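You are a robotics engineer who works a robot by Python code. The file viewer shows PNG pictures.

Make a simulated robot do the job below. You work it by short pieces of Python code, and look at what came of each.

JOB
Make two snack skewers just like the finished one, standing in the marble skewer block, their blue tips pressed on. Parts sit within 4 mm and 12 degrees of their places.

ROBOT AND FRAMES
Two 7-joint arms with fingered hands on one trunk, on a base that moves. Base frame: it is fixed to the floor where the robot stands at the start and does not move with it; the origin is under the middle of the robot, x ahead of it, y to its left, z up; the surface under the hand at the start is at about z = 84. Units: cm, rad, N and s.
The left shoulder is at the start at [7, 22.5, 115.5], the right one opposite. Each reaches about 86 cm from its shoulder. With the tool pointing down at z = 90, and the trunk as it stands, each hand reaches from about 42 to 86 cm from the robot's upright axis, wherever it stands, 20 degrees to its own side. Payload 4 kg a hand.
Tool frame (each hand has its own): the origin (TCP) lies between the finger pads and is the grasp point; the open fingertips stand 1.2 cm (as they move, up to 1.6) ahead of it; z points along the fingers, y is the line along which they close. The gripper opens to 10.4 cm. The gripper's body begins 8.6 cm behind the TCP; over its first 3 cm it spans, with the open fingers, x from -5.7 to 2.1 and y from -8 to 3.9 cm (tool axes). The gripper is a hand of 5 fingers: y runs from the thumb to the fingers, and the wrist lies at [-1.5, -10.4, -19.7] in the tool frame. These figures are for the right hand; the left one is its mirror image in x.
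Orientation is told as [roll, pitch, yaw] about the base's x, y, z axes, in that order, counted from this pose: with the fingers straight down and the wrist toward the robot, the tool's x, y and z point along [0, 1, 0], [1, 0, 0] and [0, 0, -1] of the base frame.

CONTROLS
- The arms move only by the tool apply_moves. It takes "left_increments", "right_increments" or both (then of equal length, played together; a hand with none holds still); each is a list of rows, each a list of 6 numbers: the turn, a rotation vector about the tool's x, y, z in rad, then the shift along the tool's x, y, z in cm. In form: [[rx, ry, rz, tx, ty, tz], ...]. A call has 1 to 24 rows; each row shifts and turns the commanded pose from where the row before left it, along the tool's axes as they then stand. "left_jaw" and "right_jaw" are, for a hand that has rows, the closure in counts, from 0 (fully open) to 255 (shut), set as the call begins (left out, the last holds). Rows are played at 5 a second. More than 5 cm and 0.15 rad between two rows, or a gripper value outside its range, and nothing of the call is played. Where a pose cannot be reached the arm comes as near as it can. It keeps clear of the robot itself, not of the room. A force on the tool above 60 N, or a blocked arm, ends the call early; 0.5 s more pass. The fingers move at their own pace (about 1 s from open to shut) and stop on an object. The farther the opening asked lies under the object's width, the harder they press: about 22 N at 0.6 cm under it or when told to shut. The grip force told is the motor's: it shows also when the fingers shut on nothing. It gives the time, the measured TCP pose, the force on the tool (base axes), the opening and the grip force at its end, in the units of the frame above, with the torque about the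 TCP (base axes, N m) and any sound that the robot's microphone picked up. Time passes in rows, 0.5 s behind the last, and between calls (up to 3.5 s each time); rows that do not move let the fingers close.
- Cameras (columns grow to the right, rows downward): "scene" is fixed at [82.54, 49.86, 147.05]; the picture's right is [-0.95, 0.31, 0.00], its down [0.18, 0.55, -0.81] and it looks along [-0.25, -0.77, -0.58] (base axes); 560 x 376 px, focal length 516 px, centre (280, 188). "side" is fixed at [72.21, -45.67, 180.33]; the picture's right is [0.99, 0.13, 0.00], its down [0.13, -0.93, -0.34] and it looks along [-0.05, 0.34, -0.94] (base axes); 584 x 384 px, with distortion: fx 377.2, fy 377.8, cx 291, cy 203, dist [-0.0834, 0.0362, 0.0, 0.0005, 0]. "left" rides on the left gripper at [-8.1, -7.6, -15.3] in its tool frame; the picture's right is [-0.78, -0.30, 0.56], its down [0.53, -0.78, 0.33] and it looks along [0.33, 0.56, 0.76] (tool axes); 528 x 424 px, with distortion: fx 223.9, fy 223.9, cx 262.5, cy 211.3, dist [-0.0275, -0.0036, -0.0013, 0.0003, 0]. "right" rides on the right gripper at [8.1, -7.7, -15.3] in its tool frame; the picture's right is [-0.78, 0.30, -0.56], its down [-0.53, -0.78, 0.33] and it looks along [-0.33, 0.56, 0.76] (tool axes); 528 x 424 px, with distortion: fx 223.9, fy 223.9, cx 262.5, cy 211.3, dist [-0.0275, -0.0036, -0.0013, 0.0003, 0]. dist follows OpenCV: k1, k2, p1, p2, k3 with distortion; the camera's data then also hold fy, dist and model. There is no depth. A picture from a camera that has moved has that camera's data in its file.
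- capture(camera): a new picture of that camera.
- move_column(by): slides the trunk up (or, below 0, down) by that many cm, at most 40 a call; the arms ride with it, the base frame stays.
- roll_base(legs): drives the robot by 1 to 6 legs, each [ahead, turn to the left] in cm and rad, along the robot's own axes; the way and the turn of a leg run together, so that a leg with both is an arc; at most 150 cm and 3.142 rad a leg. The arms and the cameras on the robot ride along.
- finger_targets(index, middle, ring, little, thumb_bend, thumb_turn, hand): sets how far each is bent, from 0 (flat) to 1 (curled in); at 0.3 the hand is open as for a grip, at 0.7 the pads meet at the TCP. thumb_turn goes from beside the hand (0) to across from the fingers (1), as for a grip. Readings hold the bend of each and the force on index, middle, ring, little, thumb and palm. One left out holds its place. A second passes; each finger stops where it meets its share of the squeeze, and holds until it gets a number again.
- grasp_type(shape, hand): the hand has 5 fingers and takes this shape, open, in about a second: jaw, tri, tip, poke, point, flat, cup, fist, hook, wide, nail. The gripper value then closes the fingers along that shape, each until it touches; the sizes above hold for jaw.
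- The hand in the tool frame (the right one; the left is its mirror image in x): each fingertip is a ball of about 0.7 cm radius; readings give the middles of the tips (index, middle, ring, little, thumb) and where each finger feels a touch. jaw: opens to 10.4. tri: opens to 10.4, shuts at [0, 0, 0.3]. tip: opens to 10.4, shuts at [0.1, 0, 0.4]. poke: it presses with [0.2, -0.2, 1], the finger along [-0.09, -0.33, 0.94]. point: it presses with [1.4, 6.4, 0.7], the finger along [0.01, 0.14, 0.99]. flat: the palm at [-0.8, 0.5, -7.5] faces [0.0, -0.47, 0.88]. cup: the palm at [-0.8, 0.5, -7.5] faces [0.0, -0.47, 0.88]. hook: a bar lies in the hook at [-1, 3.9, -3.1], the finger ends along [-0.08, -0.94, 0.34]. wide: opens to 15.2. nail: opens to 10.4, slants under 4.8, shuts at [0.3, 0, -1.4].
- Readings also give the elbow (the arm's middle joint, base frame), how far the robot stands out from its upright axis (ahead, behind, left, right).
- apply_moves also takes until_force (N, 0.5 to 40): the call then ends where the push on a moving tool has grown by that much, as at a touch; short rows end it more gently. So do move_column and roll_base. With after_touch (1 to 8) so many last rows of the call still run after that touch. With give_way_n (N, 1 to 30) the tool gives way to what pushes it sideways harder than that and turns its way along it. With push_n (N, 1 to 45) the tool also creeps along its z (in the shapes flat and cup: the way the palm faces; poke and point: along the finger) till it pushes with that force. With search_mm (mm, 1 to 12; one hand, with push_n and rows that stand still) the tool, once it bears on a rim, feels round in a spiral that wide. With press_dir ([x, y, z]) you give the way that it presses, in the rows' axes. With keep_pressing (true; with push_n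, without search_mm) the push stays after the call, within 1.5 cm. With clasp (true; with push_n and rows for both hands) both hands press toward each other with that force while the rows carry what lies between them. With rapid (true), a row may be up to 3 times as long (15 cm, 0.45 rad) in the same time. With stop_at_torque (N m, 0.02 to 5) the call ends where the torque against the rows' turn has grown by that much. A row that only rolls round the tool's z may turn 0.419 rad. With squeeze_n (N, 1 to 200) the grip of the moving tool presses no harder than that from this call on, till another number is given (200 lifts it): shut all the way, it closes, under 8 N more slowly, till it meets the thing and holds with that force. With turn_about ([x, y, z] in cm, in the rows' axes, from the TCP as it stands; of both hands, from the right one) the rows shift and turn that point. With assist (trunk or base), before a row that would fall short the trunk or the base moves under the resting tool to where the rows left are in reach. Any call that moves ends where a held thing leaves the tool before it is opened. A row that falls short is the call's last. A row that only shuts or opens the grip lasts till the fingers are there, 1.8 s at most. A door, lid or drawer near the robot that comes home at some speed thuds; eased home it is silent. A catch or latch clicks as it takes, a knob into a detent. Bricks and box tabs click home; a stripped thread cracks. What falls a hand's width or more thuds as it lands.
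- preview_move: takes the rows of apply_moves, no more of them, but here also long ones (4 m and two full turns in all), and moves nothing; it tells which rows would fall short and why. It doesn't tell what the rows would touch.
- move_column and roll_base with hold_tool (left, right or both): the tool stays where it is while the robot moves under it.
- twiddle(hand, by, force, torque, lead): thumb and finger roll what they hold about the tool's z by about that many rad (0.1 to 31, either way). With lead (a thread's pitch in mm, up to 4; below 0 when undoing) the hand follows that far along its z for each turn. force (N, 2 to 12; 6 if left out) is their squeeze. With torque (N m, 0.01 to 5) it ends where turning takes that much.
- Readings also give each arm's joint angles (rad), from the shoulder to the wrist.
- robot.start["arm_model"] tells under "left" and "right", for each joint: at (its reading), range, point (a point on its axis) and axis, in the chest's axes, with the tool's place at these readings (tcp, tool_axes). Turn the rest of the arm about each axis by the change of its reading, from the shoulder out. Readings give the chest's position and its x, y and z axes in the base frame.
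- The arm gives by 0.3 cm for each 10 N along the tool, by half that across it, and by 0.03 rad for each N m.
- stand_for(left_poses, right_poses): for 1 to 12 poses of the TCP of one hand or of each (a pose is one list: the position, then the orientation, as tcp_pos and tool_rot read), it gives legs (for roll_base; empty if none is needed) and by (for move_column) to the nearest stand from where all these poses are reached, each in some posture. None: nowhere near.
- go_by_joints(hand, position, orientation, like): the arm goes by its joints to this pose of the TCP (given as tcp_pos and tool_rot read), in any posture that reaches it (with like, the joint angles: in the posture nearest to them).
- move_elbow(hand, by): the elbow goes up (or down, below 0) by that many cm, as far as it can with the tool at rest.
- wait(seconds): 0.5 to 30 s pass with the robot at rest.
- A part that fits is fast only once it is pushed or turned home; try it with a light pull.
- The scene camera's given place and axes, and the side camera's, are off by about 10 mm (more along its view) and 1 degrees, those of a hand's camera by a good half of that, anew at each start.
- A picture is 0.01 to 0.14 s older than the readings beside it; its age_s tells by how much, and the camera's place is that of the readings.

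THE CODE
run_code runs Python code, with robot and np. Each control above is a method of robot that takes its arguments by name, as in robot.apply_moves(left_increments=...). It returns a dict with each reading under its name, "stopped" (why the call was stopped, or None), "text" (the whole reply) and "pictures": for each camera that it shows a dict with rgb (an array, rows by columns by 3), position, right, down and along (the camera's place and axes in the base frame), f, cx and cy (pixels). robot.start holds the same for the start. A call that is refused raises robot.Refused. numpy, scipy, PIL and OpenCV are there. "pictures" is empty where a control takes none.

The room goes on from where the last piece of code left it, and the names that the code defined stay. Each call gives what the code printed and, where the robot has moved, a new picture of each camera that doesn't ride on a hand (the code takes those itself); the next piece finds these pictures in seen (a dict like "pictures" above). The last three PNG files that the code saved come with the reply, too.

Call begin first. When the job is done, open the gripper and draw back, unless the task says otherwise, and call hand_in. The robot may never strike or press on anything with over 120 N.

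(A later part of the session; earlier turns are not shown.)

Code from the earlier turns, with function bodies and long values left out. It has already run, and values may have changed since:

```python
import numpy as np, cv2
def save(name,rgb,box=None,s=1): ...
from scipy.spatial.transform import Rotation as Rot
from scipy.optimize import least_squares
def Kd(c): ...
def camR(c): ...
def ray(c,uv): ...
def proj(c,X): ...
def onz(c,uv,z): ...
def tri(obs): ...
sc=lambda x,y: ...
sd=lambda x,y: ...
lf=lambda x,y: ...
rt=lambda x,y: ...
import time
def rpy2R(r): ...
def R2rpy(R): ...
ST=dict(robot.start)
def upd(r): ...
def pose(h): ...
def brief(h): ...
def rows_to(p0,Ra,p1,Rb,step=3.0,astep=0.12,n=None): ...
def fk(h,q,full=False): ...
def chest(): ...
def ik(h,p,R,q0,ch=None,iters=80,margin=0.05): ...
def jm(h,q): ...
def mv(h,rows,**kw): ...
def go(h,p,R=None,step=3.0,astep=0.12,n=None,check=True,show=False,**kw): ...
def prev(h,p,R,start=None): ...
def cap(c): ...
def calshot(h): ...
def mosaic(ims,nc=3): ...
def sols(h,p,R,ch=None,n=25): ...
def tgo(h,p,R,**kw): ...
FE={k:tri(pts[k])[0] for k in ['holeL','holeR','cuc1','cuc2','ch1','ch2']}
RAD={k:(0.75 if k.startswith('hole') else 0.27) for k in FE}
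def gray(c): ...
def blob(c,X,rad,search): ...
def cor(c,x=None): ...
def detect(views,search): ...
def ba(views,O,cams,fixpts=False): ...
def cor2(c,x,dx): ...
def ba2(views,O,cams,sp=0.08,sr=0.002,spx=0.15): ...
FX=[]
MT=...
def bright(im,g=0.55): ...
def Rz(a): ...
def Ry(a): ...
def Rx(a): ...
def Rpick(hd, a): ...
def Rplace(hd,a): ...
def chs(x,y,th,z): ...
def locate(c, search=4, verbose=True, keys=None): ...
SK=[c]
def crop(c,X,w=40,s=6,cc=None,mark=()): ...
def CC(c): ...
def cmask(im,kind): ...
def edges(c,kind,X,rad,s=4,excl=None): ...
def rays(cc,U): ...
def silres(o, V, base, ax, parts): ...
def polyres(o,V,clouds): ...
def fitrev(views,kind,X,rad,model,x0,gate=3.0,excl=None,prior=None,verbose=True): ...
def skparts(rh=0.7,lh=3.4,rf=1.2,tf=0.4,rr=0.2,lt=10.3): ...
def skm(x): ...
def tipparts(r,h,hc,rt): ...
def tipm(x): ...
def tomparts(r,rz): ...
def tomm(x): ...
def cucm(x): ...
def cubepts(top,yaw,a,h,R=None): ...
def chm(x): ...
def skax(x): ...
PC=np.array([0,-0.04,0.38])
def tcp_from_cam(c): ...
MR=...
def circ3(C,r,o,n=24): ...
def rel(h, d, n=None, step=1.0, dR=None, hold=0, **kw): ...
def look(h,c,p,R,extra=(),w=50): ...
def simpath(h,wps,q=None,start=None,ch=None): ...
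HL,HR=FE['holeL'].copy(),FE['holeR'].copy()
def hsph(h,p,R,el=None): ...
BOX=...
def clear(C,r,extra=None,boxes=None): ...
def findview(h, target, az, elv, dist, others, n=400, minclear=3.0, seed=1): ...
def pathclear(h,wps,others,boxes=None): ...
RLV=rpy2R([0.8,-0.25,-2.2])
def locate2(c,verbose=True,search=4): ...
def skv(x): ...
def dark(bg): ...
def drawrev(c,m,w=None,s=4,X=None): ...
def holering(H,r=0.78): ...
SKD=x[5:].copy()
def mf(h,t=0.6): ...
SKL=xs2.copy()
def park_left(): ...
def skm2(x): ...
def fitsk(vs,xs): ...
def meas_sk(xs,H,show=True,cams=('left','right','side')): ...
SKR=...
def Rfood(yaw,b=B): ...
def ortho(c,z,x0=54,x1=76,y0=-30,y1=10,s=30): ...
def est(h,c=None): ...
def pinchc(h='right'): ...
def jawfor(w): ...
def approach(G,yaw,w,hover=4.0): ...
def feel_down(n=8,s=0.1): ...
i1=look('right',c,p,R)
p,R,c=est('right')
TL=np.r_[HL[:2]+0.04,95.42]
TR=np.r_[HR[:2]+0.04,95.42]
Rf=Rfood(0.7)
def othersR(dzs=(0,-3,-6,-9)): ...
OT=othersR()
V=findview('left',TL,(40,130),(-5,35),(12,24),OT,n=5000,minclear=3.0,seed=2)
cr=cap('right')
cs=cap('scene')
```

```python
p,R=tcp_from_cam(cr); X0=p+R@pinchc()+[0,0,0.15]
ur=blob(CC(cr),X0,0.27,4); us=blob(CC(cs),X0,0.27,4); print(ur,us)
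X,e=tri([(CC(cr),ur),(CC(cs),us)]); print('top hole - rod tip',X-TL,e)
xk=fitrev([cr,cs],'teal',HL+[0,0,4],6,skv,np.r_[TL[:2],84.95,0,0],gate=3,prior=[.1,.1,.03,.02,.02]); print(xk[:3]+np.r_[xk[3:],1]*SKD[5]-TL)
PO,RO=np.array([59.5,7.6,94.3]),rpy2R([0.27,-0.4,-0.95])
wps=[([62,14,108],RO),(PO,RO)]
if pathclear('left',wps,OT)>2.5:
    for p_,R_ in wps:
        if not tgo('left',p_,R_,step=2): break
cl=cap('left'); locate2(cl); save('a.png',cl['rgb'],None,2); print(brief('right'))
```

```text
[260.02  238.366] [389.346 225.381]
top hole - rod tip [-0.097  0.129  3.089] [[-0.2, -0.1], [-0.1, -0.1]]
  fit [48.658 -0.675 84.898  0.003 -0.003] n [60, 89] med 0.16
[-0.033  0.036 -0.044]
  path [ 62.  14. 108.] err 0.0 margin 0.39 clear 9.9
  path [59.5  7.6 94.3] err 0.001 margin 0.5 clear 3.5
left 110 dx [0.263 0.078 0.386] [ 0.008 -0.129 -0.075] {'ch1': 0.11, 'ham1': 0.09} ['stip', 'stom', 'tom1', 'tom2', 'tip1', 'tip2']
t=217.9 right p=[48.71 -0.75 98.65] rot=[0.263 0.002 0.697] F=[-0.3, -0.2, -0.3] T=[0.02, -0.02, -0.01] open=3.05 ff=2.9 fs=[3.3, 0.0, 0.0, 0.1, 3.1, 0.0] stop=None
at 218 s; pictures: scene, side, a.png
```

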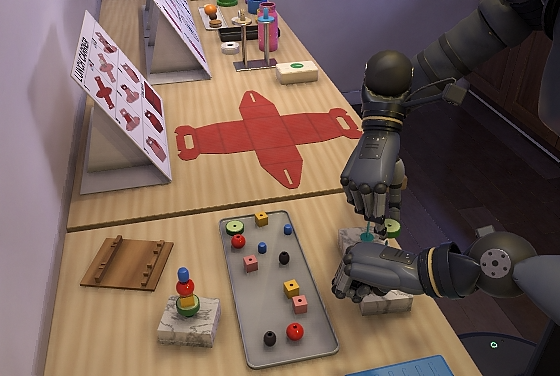

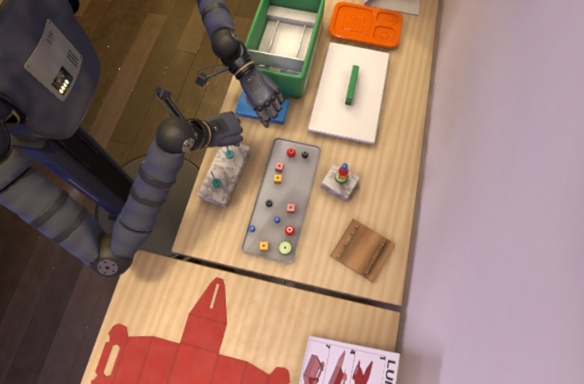

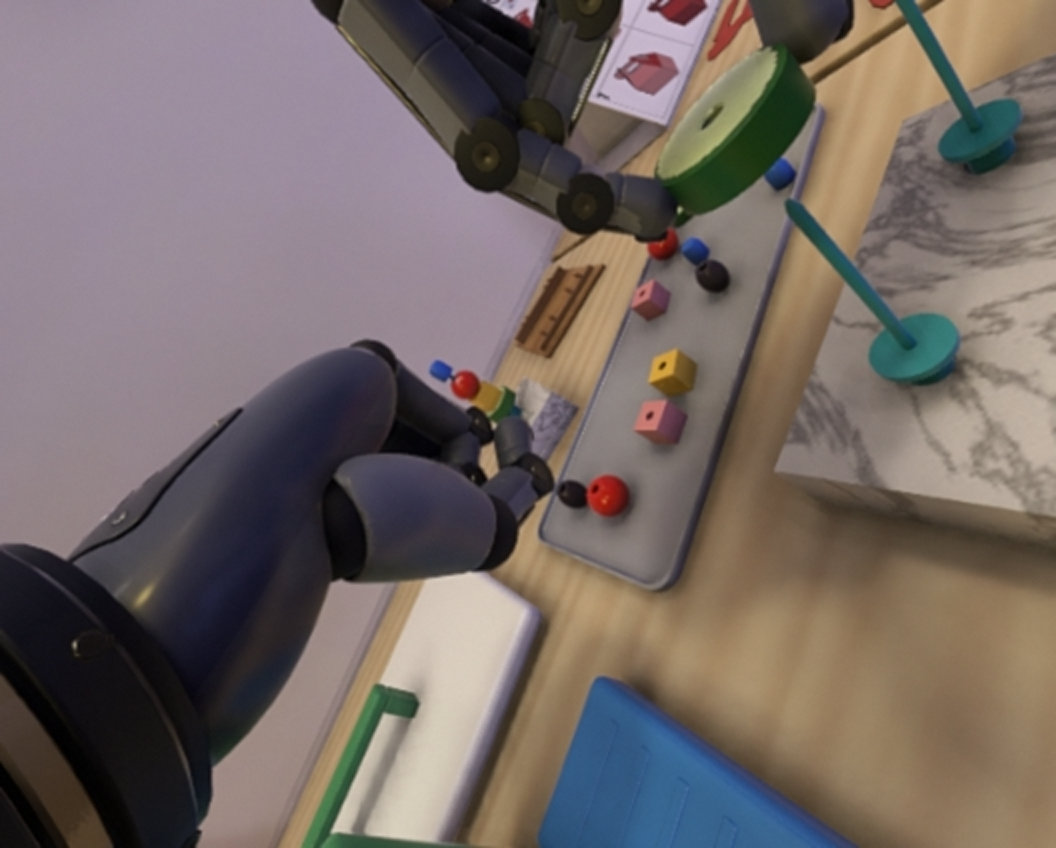

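```python
SKS={'L':np.r_[TL[:2],84.94,0,0],'R':np.r_[TR[:2],84.94,0,0]}
def tiltR(t): 
    ax=np.array([t[0],t[1],1.]); ax/=np.linalg.norm(ax); return Rot.align_vectors([ax],[[0,0,1.]])[0].as_matrix()
# pieces: x = bottom centre (3), tilt (2), yaw
PH={'cuc':1.12,'ch':1.93,'tom':2.3,'tip':1.58}; PCOL={'cuc':'green','ch':'yellow','tom':'red','tip':'blue'}
def ringcloud(pr):
    th=np.linspace(0,2*np.pi,48,endpoint=False); return np.vstack([np.c_[r*np.cos(th),r*np.sin(th),np.full(48,h)] for h,r in pr])
PCL={'cuc':ringcloud([(0,1.66),(0.06,1.72),(1.06,1.72),(1.12,1.66)]),'ch':cubepts(np.array([0,0,1.93]),0,1.9,1.93),
     'tom':ringcloud([(1.15+1.24*np.sin(t),1.285*np.cos(t)) for t in np.linspace(-1.19,1.19,15)]),'tip':ringcloud([(0,0.735),(1.17,0.735),(1.58,0.57)])}
def pcloud(kind,x): return PCL[kind]@(tiltR(x[3:5])@Rz(x[5])).T+x[:3]
def ptop(kind,x): return x[:3]+tiltR(x[3:5])@np.array([0,0,PH[kind]])
def rodat(k,z): x=SKS[k]; return x[:3]+np.array([x[3],x[4],1])*(z-x[2])
def rodtip(k): return rodat(k,SKS[k][2]+SKD[5])
def joint(views,kind,xp,k,gate=5,tilt_prior=0.1,usehole=True,verbose=True):
    xp=np.array(xp,float); xp0=xp.copy(); nv=len(views); D=[]
    for c in views:
        if c['cam'] in('left','right'): locate2(c,False)
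        else: c['dx']=np.zeros(6)
        cc=CC(c); d=dict(c=c,dx0=c['dx'].copy())
        d['sk']={kk:edges(c,'teal',rodat(kk,91.5),5.0) for kk in 'LR'}
        d['p']=edges(c,PCOL[kind],(xp[:3]+ptop(kind,xp))/2,2.2)
        d['marks']=[]
        if c['cam'] in('left','right'):
            for kk,X in FE.items():
                v=X-cc['position']
                if -v[2]/np.linalg.norm(v)<0.33: continue
                u=blob(cc,X,RAD[kk],2)
                if u is not None and np.linalg.norm(proj(cc,X)[0]-u)<1: d['marks'].append((X,u))
        D.append(d)
    x=np.concatenate([d['dx0'] for d in D]+[SKS['L'],SKS['R'],xp])
    skp={'L':np.r_[TL[:2],84.94,0,0],'R':np.r_[TR[:2],84.94,0,0]}
    def un(x): return x[:6*nv].reshape(nv,6),{'L':x[6*nv:6*nv+5],'R':x[6*nv+5:6*nv+10]},x[6*nv+10:]
    for g in [gate,max(2,gate/2),1.2]:
        DX,sk,xp=un(x); items=[]
        for i,d in enumerate(D):
            cc=cor2(d['c'],None,DX[i]); f_=d['c']['f']
            for kk in 'LR':
                U=d['sk'][kk]
                if len(U):
                    s=np.abs(silres(*rays(cc,U),*skv(sk[kk]))*f_)<min(g,2.5)
                    if s.sum()>8: items.append((i,kk,U[s][::max(1,s.sum()//60)]))
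            U=d['p']
            if len(U):
                s=np.abs(polyres(*rays(cc,U),[pcloud(kind,xp)])*f_)<g
                if s.sum()>8: items.append((i,'p',U[s][::max(1,s.sum()//60)]))
            d['hole']=None
            if usehole and kind!='tip':
                v=ptop(kind,xp)-cc['position']
                if -v[2]/np.linalg.norm(v)>0.45:
                    u=blob(cc,ptop(kind,xp),0.27,int(g)+1)
                    if u is not None and np.linalg.norm(u-proj(cc,ptop(kind,xp))[0])<g+1: d['hole']=u
        def f(x):
            DX,sk,xp=un(x); cs_=[cor2(d['c'],None,DX[i]) for i,d in enumerate(D)]; r=[]; cl_=pcloud(kind,xp)
            for i,kk,U in items:
                o,V=rays(cs_[i],U); e=polyres(o,V,[cl_]) if kk=='p' else silres(o,V,*skv(sk[kk]))
                e=e*D[i]['c']['f']; r.append(np.sign(e)*np.sqrt(np.log1p((e/0.4)**2))*0.4/(0.15*np.sqrt(len(U)/5)))
            for i,d in enumerate(D):
                hand=d['c']['cam'] in('left','right')
                r.append((DX[i]-d['dx0']*0.7)/(np.array([.002]*3+[.08]*3) if hand else np.array([.0001]*3+[.03]*3)))
                if d['marks']: r.append(((proj(cs_[i],[m[0] for m in d['marks']])-np.array([m[1] for m in d['marks']]))/0.15).ravel())
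                if d['hole'] is not None:
                    e=(proj(cs_[i],ptop(kind,xp))[0]-d['hole'])/0.15; r.append(2*np.sign(e)*np.sqrt(np.log1p((e/2)**2)))
            for kk in 'LR': r.append((sk[kk]-skp[kk])/np.array([.05,.05,.03,.02,.02]))
            r.append((xp-xp0)/np.array([1,1,1,tilt_prior,tilt_prior,0.3]))
            return np.concatenate(r)
        sc_=np.concatenate([[.002]*3+[.1]*3]*nv+[[.1,.1,.1,.02,.02]]*2+[[.1]*6])
        so=least_squares(f,x,x_scale=sc_,max_nfev=12); x=so.x
    DX,sk,xp=un(x)
    for c,dx in zip(views,DX): c['dx']=dx.copy()
    SKS.update({kk:v.copy() for kk,v in sk.items()})
    tip=rodtip(k); off=np.r_[(xp[:3]-rodat(k,min(tip[2],xp[2])))[:2],xp[2]-tip[2]]
    if verbose: print('offset',off,'tilt',xp[3:5],'yaw',round(xp[5],2),'| rod',SKS[k],'|',[(D[i]['c']['cam'][:2],kk,len(U)) for i,kk,U in items],'holes',[None if d['hole'] is None else np.round(proj(CC(d['c']),ptop(kind,xp))[0]-d['hole'],2).tolist() for d in D])
    return xp.copy(),off
def showp(views,kind,xp,k,name='a.png'):
    cl_=pcloud(kind,xp); 
    if kind=='tom': cl_=cl_.reshape(15,48,3)[[0,7,14]].reshape(-1,3)
    mk=[cl_[::2] if kind!='ch' else cl_,np.array([rodat(k,z) for z in np.linspace(89,rodtip(k)[2],14)]),ptop(kind,xp)[None],xp[None,:3]]
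    X=xp[:3]+[0,0,0.3]
    save(name,np.hstack([crop(c,X,*{'left':(66,4),'right':(44,6),'scene':(33,8),'side':(22,12)}[c['cam']],mark=mk) for c in views]))
def shots(cams=('left','right','scene')): return [cap(c) for c in cams]
t0=time.time(); vs=shots()
xp,off=joint(vs,'cuc',np.r_[X-[0,0,1.12],0,0,0],'L'); showp(vs,'cuc',xp,'L'); print(time.time()-t0)
```

```text
offset [-0.063  0.088  1.93 ] tilt [ 0.035 -0.029] yaw 0.01 | rod [48.674 -0.725 84.927  0.006 -0.002] | [('le', 'L', 76), ('le', 'R', 66), ('le', 'p', 70), ('ri', 'L', 59), ('ri', 'R', 92), ('ri', 'p', 93), ('sc', 'R', 47), ('sc', 'p', 39)] holes [None, [0.1, 0.16], [-0.51, 0.18]]
27.13046622276306
at 218 s; pictures: a.png
```

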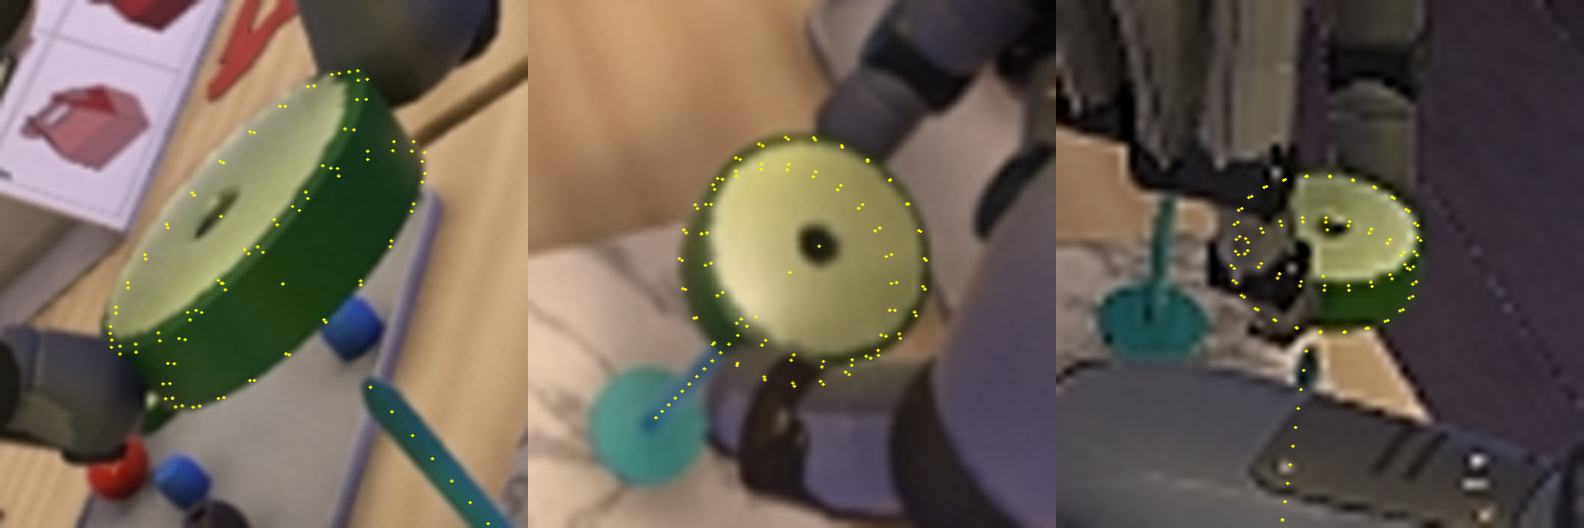

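```python
def align(kind,xp,off,k,gap=0.3,tol=0.06,it=3,cams=('left','right','scene'),**kw):
    for i in range(it):
        d=np.r_[-off[:2],gap-off[2]]
        rel('right',d,step=0.4,hold=1); xp=xp.copy(); xp[:3]+=d
        vs=shots(cams); xp,off=joint(vs,kind,xp,k,**kw)
        if np.linalg.norm(off[:2])<tol: break
    showp(vs,kind,xp,k); print(brief('right')); return xp,off
xp,off=align('cuc',xp,off,'L')
```

```text
offset [ 0.063 -0.088  0.35 ] tilt [ 0.004 -0.004] yaw 0.05 | rod [48.699 -0.732 84.926  0.001  0.004] | [('le', 'L', 69), ('le', 'R', 67), ('le', 'p', 65), ('ri', 'L', 46), ('ri', 'R', 101), ('ri', 'p', 84), ('sc', 'R', 32), ('sc', 'p', 34)] holes [None, [-0.01, -0.02], [-0.4, 0.3]]
offset [0.054 0.034 0.318] tilt [ 0.012 -0.013] yaw 0.05 | rod [48.686 -0.739 84.936 -0.     0.009] | [('le', 'L', 67), ('le', 'R', 67), ('le', 'p', 67), ('ri', 'L', 45), ('ri', 'R', 102), ('ri', 'p', 73), ('sc', 'R', 34), ('sc', 'p', 38)] holes [None, [0.05, 0.02], [-0.47, 0.17]]
offset [ 0.047 -0.1    0.193] tilt [ 0.01  -0.002] yaw 0.05 | rod [48.692 -0.748 84.936 -0.003  0.015] | [('le', 'L', 66), ('le', 'R', 68), ('le', 'p', 65), ('ri', 'L', 44), ('ri', 'R', 102), ('ri', 'p', 80), ('sc', 'R', 29), ('sc', 'p', 41)] holes [None, [0.02, 0.05], [-0.55, 0.16]]
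t=220.2 right p=[48.76 -0.8  96.83] rot=[0.263 0.002 0.697] F=[-0.1, 0.1, 0.1] T=[0.01, -0.01, -0.02] open=3.05 ff=3.1 fs=[3.1, 0.1, 0.0, 0.0, 3.2, 0.1] stop=None
at 220 s; pictures: scene, side, a.png
```

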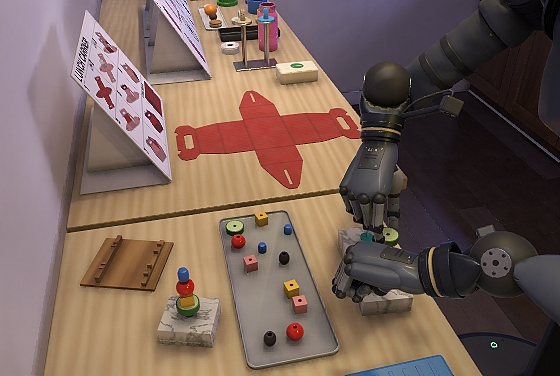

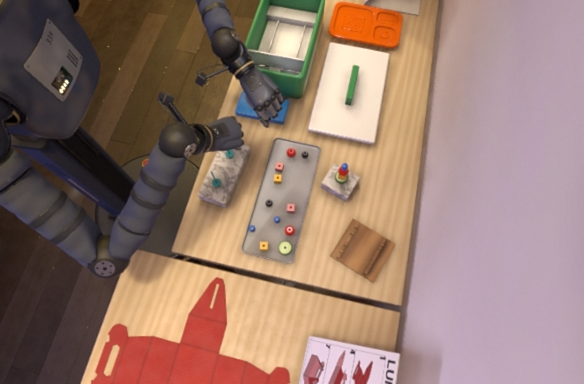

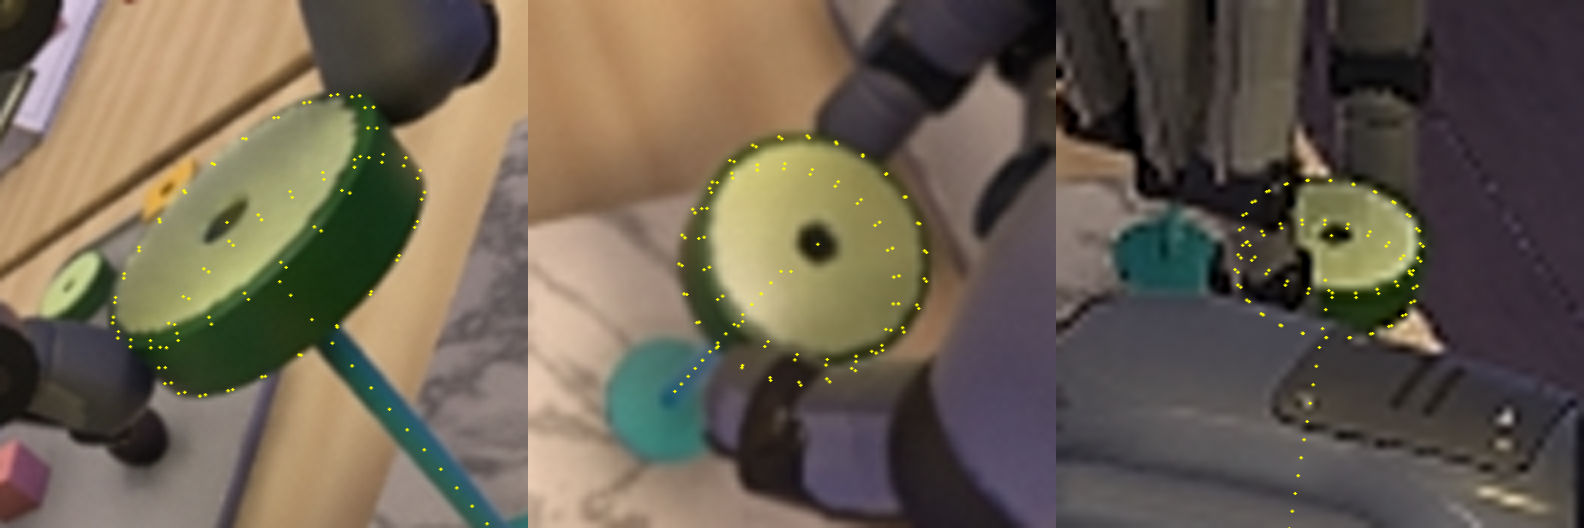

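```python
def down(total,s=0.15,fmax=1.2,drift=(0,0),verbose=True):
    dz=0
    while dz<total-1e-6:
        st=min(s,total-dz)
        r=rel('right',[drift[0]*st,drift[1]*st,-st],n=max(1,int(round(st/0.12))),hold=4); dz+=st; F=np.array(r['right_mean force'])
        if verbose: print(round(dz,2),ST['right_tcp_pos'],F,[ST['right_finger forces'][i] for i in(0,4)],ST['right_opening'],r['stopped'] or '', [l for l in r['text'].split('\n') if 'sound' in l or 'heard' in l])
        if F[2]>fmax or np.linalg.norm(F)>2*fmax or r['stopped']: return dz,True
    return dz,False
dz,hit=down(0.9,0.15,0.8)
if not hit:
    d2,hit=down(0.9,0.3,1.0); dz+=d2
xp[2]-=dz; vs=shots(); showp(vs,'cuc',xp,'L')
```

```text
0.15 [48.73, -0.79, 96.83] [-0.07 -0.01  0.12] [3.2, 3.2] 3.05  []
0.3 [48.75, -0.87, 96.72] [ 0.09  0.05 -0.06] [3.2, 3.2] 3.05  []
0.45 [48.76, -0.87, 96.63] [-0.16 -0.17  0.05] [3.3, 3.2] 3.05  []
0.6 [48.71, -0.87, 96.47] [-0.25 -0.27 -0.21] [3.2, 3.2] 3.05  []
0.75 [48.69, -0.75, 96.25] [0.04 0.11 0.02] [3.2, 3.2] 3.05  []
0.9 [48.84, -0.88, 96.12] [ 0.16 -0.18  0.03] [3.2, 3.2] 3.05  []
0.3 [48.66, -0.81, 95.81] [-0.18  0.05 -0.35] [2.9, 2.8] 3.12  []
0.6 [48.67, -0.77, 95.64] [ 0.06  0.23 -0.29] [2.9, 2.8] 3.12  []
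0.9 [48.64, -0.61, 95.34] [-0.05 -0.13 -0.34] [2.8, 2.7] 3.12  []
at 231 s; pictures: scene, side, a.png
```

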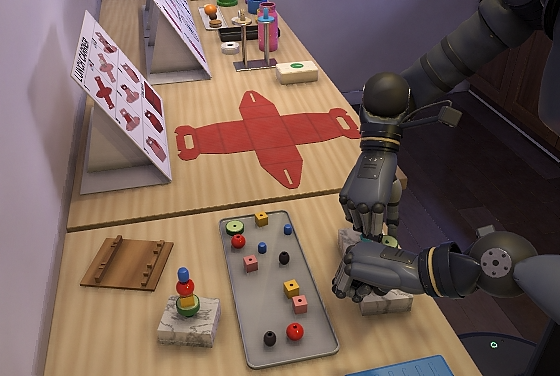

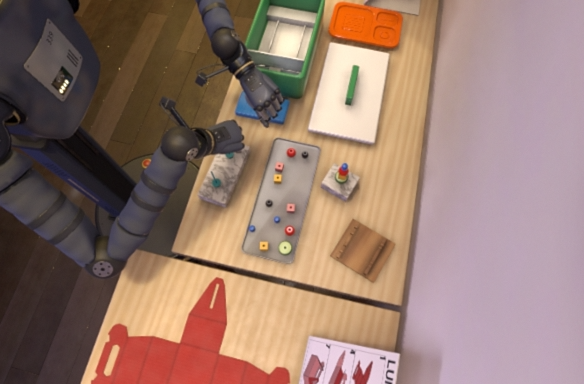

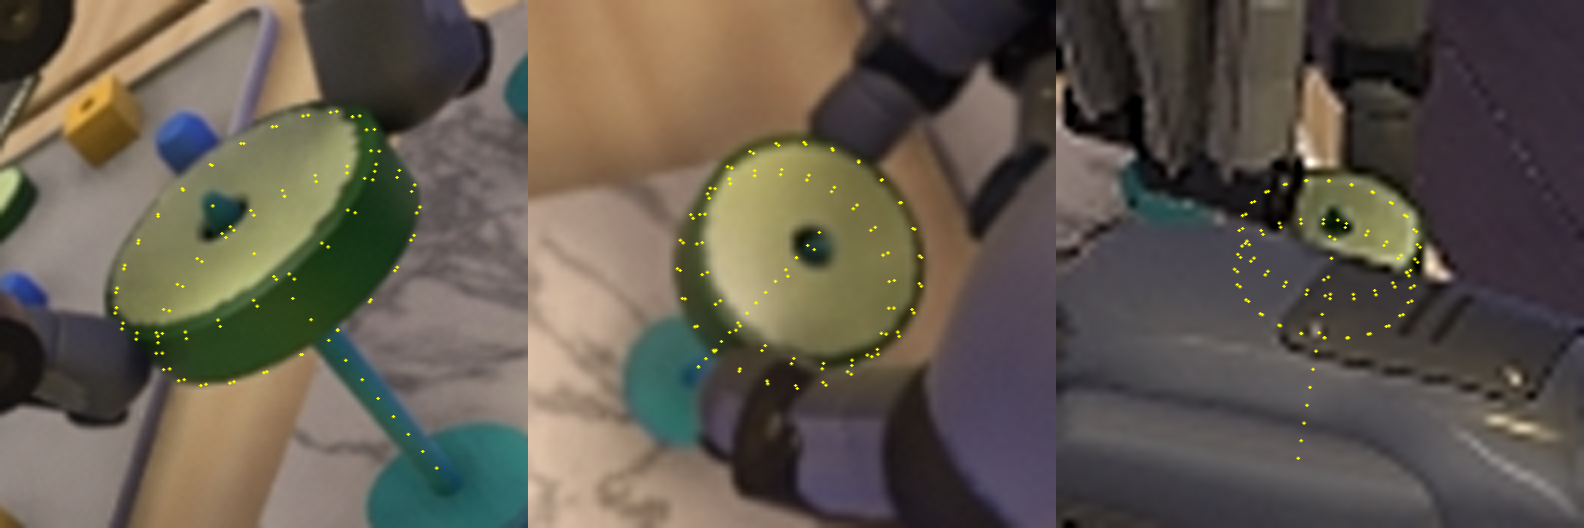

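```python
p,R=pose('right'); C,r_=hsph('right',p-[0,0,5.4],R)
rodR=np.array([[TR[0],TR[1],z] for z in np.arange(88,95.5,0.5)])
print('clear other skewer',(np.linalg.norm(C[:,None]-rodR[None],axis=2)-r_[:,None]).min(1))
dz,hit=down(4.5,0.75,1.5); xp[2]-=dz
if not hit:
    d2,hit=down(1.2,0.2,0.7); xp[2]-=d2
print('expected bottom',xp[2]); vs=shots(); showp(vs,'cuc',xp,'L')
```

```text
clear other skewer [ 7.321  5.743  4.689  2.926  1.689  4.263  8.823 13.55  12.274]
0.75 [48.79, -0.78, 94.51] [-0.17 -0.16 -0.37] [2.8, 2.8] 3.12  []
1.5 [48.68, -0.76, 93.76] [ 0.26  0.06 -0.28] [2.7, 2.9] 3.12  []
2.25 [48.52, -0.7, 93.06] [ 0.29 -0.14 -0.32] [2.8, 2.8] 3.12  []
3.0 [48.67, -0.8, 92.34] [ 0.24  0.14 -0.07] [2.8, 2.7] 3.12  []
3.75 [48.71, -0.79, 91.5] [ 0.09  0.   -0.19] [2.8, 2.8] 3.12  []
4.5 [48.54, -0.76, 90.63] [ 0.3  -0.14  0.03] [2.8, 2.8] 3.12  []
0.2 [48.54, -0.81, 90.61] [ 0.09 -0.11 -0.15] [2.8, 2.8] 3.12  []
0.4 [48.59, -0.96, 90.39] [-0.2   0.07  0.06] [2.7, 2.8] 3.12  []
0.6 [48.64, -0.8, 90.34] [-0.05 -0.17 -0.29] [2.7, 2.8] 3.12  []
0.8 [48.63, -0.72, 90.04] [ 0.11 -0.06  0.03] [2.7, 2.8] 3.12  []
1.0 [48.6, -0.66, 89.96] [-0.39 -0.13  0.6 ] [2.9, 2.8] 3.17  []
1.2 [48.61, -0.67, 89.91] [-0.17 -0.29  2.52] [4.6, 4.9] 3.05  []
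expected bottom 88.10667875185567
at 251 s; pictures: scene, side, a.png
```

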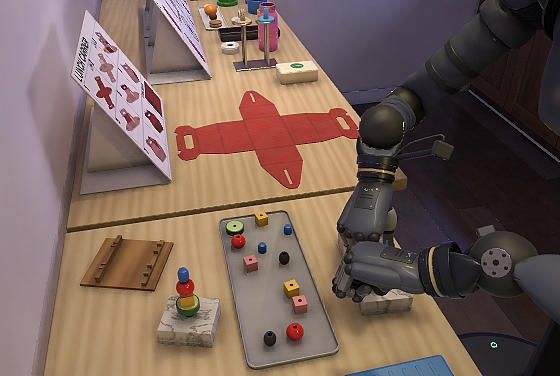

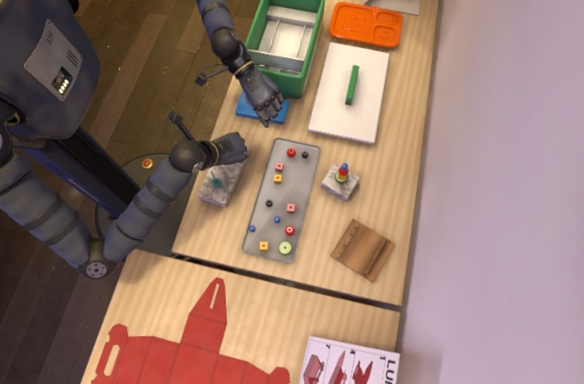

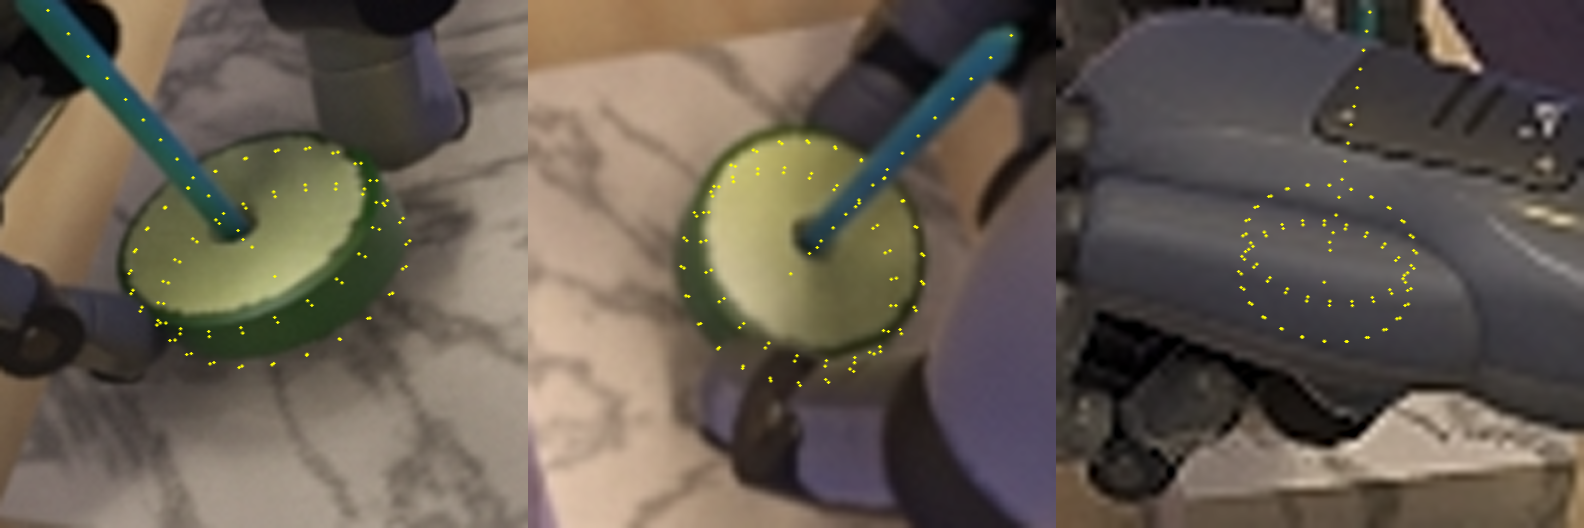

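```python
rel('right',[0,0,0.1],n=1)
r=mv('right',[[0]*6]*3,right_jaw=jawfor(4.4)); print(brief('right'))
r=rel('right',[0,0,9.5],step=1.2,until_force=4); print(brief('right'))
cl=cap('left'); locate2(cl); save('a.png',crop(cl,HL+[0,0,4],100,4))
best=[]
for y in [0,0.4,0.8,1.2]:
    x=fitrev([FX[0]]+SK[2:],'yellow',[79.6,-3.42,90.7],2.0,lambda x:[cubepts(np.array([79.6,-3.42,91.68])+np.r_[x[1:3],0],x[0],1.9,1.93)],np.r_[y,0,0],gate=6,prior=[3,.05,.05]); best.append(x)
save('b.png',np.hstack([crop(c_,[79.6,-3.42,91],w_,400//w_,mark=[cubepts(np.array([79.6,-3.42,91.68]),best[0][0],1.9,1.93)]) for c_,w_ in [(SK[5],50),(FX[0],25)]]))
```

```text
t=253.3 right p=[48.63 -0.73 89.73] rot=[0.263 0.002 0.697] F=[-0.2, 0.0, 0.5] T=[-0.01, 0.01, -0.01] open=4.39 ff=0.0 fs=[0.0, 0.0, 0.0, 0.1, 0.0, 0.0] stop=None
t=257.6 right p=[48.59 -0.75 99.36] rot=[0.263 0.    0.697] F=[-0.1, -0.2, -0.3] T=[-0.01, 0.01, 0.05] open=4.41 ff=0.0 fs=[0.1, 0.1, 0.0, 0.0, 0.0, 0.0] stop=None
left 129 dx [ 0.777 -0.146  0.098] [ 0.018 -0.103 -0.033] {'ch1': 0.13, 'ham1': 0.12} ['stip', 'stom', 'tom1', 'tom2', 'tip1', 'tip2']
  fit [-0.094  0.027 -0.009] n [59, 75, 132, 74, 131] med 0.45
  fit [-0.093  0.027 -0.009] n [59, 75, 132, 74, 131] med 0.45
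  fit [ 1.477  0.027 -0.009] n [59, 75, 132, 74, 131] med 0.45
  fit [ 1.477  0.027 -0.009] n [59, 75, 132, 74, 131] med 0.45
at 258 s; pictures: scene, side, a.png, b.png
```

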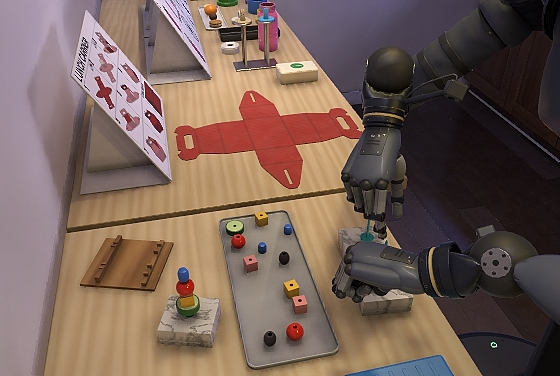

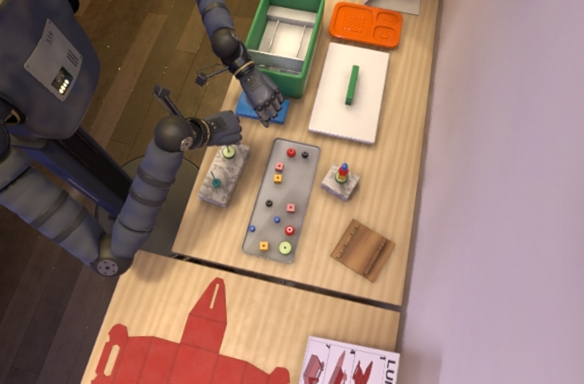

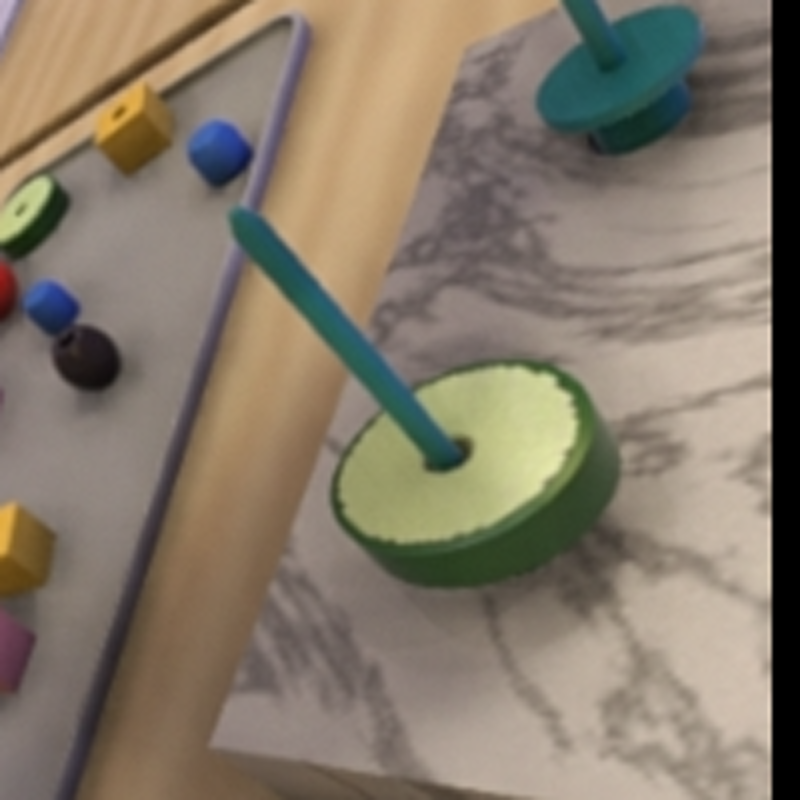

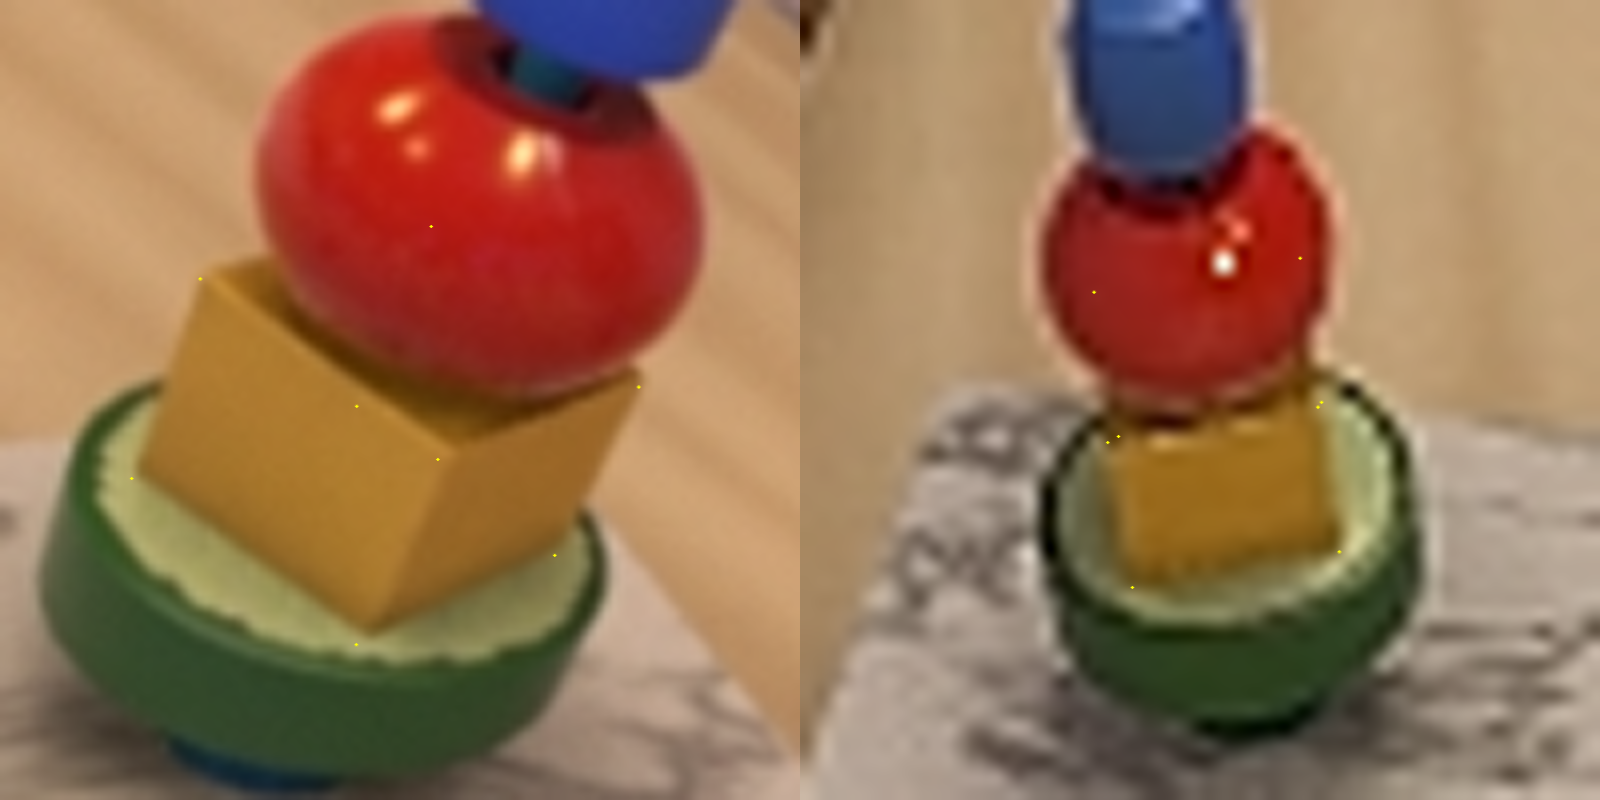

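```python
def othersL():
    p,R=pose('left'); C,r=hsph('left',p,R,ST['left_elbow']); return C[1:],r[1:]
Gch=np.r_[FE['ch1'][:2],85.5]
Ra=Rfood(0.1); Rb=Rfood(1.5)
BX=[b for i,b in enumerate(BOX) if i not in(0,2,3,11,12)]
pathclear('right',[([56,-6,101],Rfood(0.5)),(Gch-Ra@PC+[0,0,11],Ra),(Gch-Ra@PC,Ra),(Gch-Ra@PC+[0,0,14],Ra),(TL+[0,0,4]-Rb@PC,Rb),(TL+[0,0,-4.5]-Rb@PC,Rb)],othersL(),BX)
rods=np.array([[T[0],T[1],z] for T in(TL,TR) for z in np.arange(88,95.5,0.5)])
print('pick vs rods',clear(*hsph('right',Gch-Ra@PC,Ra),(rods,np.full(len(rods),0.2)),[]))
C,r_=hsph('right',TL+[0,0,-4.5]-Rb@PC,Rb); print((np.linalg.norm(C[:,None]-rodR[None],axis=2)-r_[:,None]).min(1))
```

```text
path [ 56.  -6. 101.] err 0.0 margin 0.43 clear 4.3
  path [62.717 -4.998 96.867] err 0.0 margin 0.52 clear 7.7
  path [62.717 -4.998 85.867] err 0.0 margin 0.58 clear 4.7
  path [62.717 -4.998 99.867] err 0.001 margin 0.49 clear 4.9
  path [48.82  -0.708 99.787] err 0.0 margin 0.38 clear 1.9
  path [48.82  -0.708 91.287] err 0.0 margin 0.38 clear 1.9
pick vs rods 5.590599678714412
[ 7.26   7.834  4.804  5.955  5.352  7.603 11.654 11.773 12.02 ]
at 258 s; pictures: none, as the robot has not moved
```

```python
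Cr=[hsph('right',TL+[0,0,dz]-R_@PC,R_) for dz in(4,0,-4.5) for R_ in(Rb,Rfood(1.1),Rfood(0.7))]
OTb=(np.vstack([c[0] for c in Cr]),np.concatenate([c[1] for c in Cr]))
best=[]
for dx in(0,1.5,3):
  for dy in(0,1.5,3):
    for dz in(0,1.5,3):
        P_=PO+[dx,dy,dz]; q,e_,el=ik('left',P_,RO,ST['left_joint angles']); C,r_=hsph('left',P_,RO,el)
        best.append((round(min(clear(C[1:],r_[1:],OTb,[]),clear(C,r_)),1),dx,dy,dz))
print(sorted(best,reverse=True)[:10])
PO2=PO+[0,1.5,1.5]; tgo('left',PO2,RO,step=1)
tgo('right',[56,-6,101],Rfood(0.5))
e=approach(Gch,0.1,3.2)
rel('right',e,n=2,hold=1)
p,R,c=est('right'); print(Gch-(p+R@pinchc()),brief('right')); save('a.png',look('right',c,p,R,[Gch[None]]))
```

```text
[(np.float64(4.7), 3, 1.5, 3), (np.float64(4.2), 3, 3, 3), (np.float64(4.2), 1.5, 3, 3), (np.float64(4.2), 0, 3, 3), (np.float64(3.8), 3, 1.5, 1.5), (np.float64(3.8), 1.5, 1.5, 3), (np.float64(3.7), 1.5, 1.5, 1.5), (np.float64(3.6), 3, 0, 3), (np.float64(3.5), 3, 0, 1.5), (np.float64(3.5), 3, 0, 0)]
hover error [-0.233  0.37  -4.104] 3.4 [0.614, 0.34, -0.695, 1.682, 0.454, -1.269, 0.733]
low error [-0.049  0.009 -0.586] t=264.9 right p=[62.77 -4.99 86.48] rot=[ 0.262 -0.005  0.097] F=[0.6, 0.0, 0.2] T=[0.01, -0.02, -0.01] open=3.4 ff=0.0 fs=[0.1, 0.0, 0.0, 0.0, 0.0, 0.0] stop=None
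[ 0.072 -0.01  -0.031] t=265.6 right p=[62.59 -5.02 85.88] rot=[ 0.262 -0.003  0.096] F=[0.2, 0.4, 0.1] T=[0.02, -0.03, -0.01] open=3.4 ff=0.0 fs=[0.0, 0.1, 0.0, 0.0, 0.0, 0.0] stop=None
at 266 s; pictures: scene, side, a.png
```

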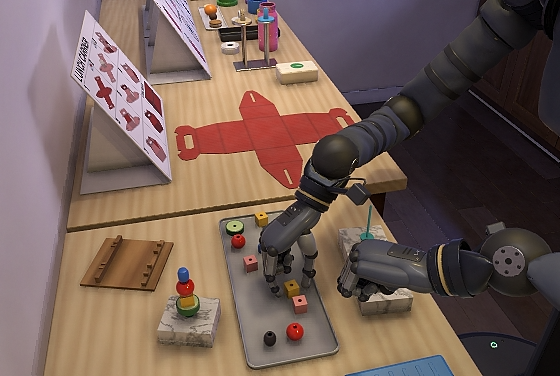

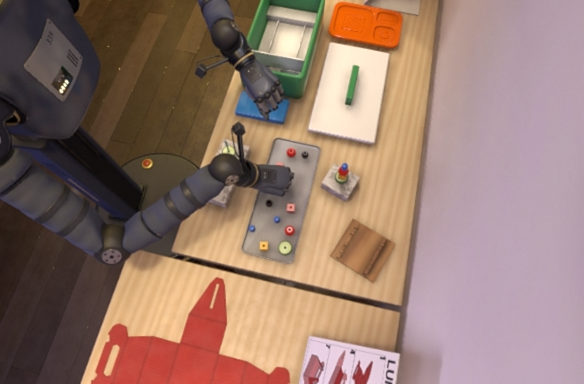

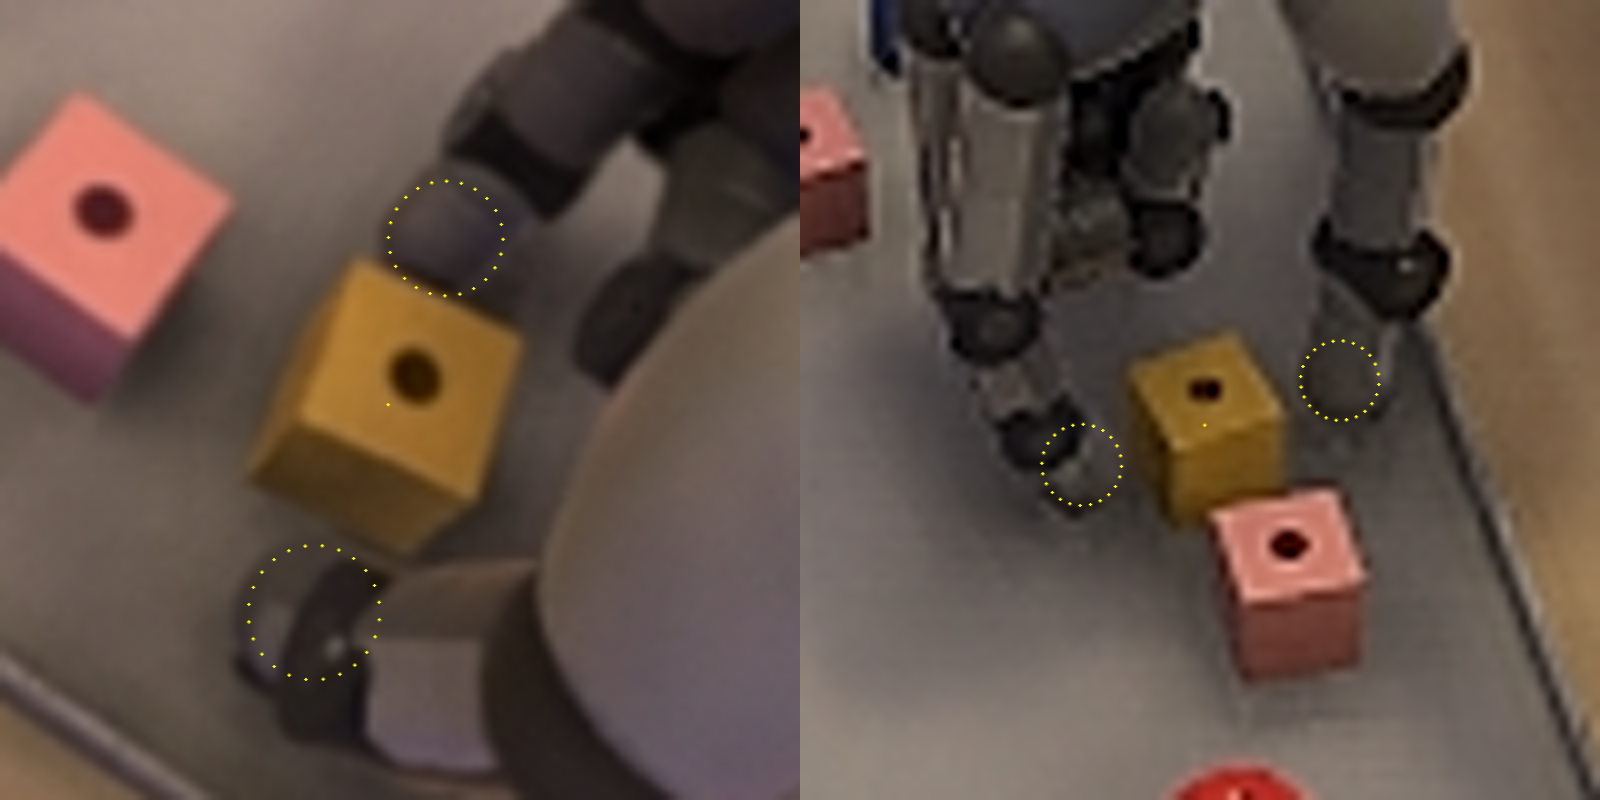

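```python
def grab(sq=5):
    r=mv('right',[[0]*6]*6,right_jaw=255,squeeze_n=sq); print(brief('right'),ST.get('right_touch'))
    p,R,c=est('right'); pc=p+R@pinchc()
    r=rel('right',[0,0,1.0],step=0.25); print(brief('right'),ST.get('right_touch'))
    return pc
def held(): return ST['right_finger forces'][0]>1.5 and ST['right_finger forces'][4]>1.5
pc=grab(5); print('pinch',pc); del FE['ch1']
hb=pc[2]-84.42
if held():
    rel('right',[0,0,6],step=1.0)
    tgo('right',[60,-6,100.5],Rfood(0.5),step=1.5,astep=0.06)
    tgo('right',TL+[0,0,hb+2.0]-Rb@PC,Rb,step=1.5,astep=0.07); print(brief('right'),ST['right_joint angles'],ST['right_elbow'])
    vs=shots(); save('a.png',np.hstack([vs[0]['rgb'],vs[1]['rgb']]),None,1.5)
```

```text
t=268.0 right p=[62.61 -5.02 85.91] rot=[ 0.262 -0.005  0.096] F=[0.4, 0.4, -0.1] T=[0.02, -0.03, -0.02] open=1.85 ff=5.0 fs=[4.3, 0.1, 0.0, 0.0, 4.3, 0.0] stop=None [[0.06, 1.07, 0.41], None, None, None, [-0.04, -0.85, 0.28]]
t=269.2 right p=[62.48 -4.97 86.89] rot=[ 0.262 -0.005  0.096] F=[0.9, -0.3, 0.2] T=[0.0, -0.01, 0.03] open=1.79 ff=5.1 fs=[4.1, 0.0, 0.0, 0.1, 4.1, 0.1] stop=None [[0.03, 1.15, 0.38], None, None, None, [0.09, -0.85, 0.33]]
pinch [62.704 -4.788 85.583]
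t=275.9 right p=[48.73 -0.75 98.78] rot=[ 0.264 -0.003  1.497] F=[0.3, 0.1, 0.3] T=[-0.01, 0.01, 0.0] open=1.82 ff=4.7 fs=[4.4, 0.0, 0.0, 0.0, 4.3, 0.0] stop=None [0.834, 0.34, -0.744, 1.698, 1.407, -1.609, -0.386] [35.44, -32.17, 104.1]
at 276 s; pictures: scene, side, a.png
```

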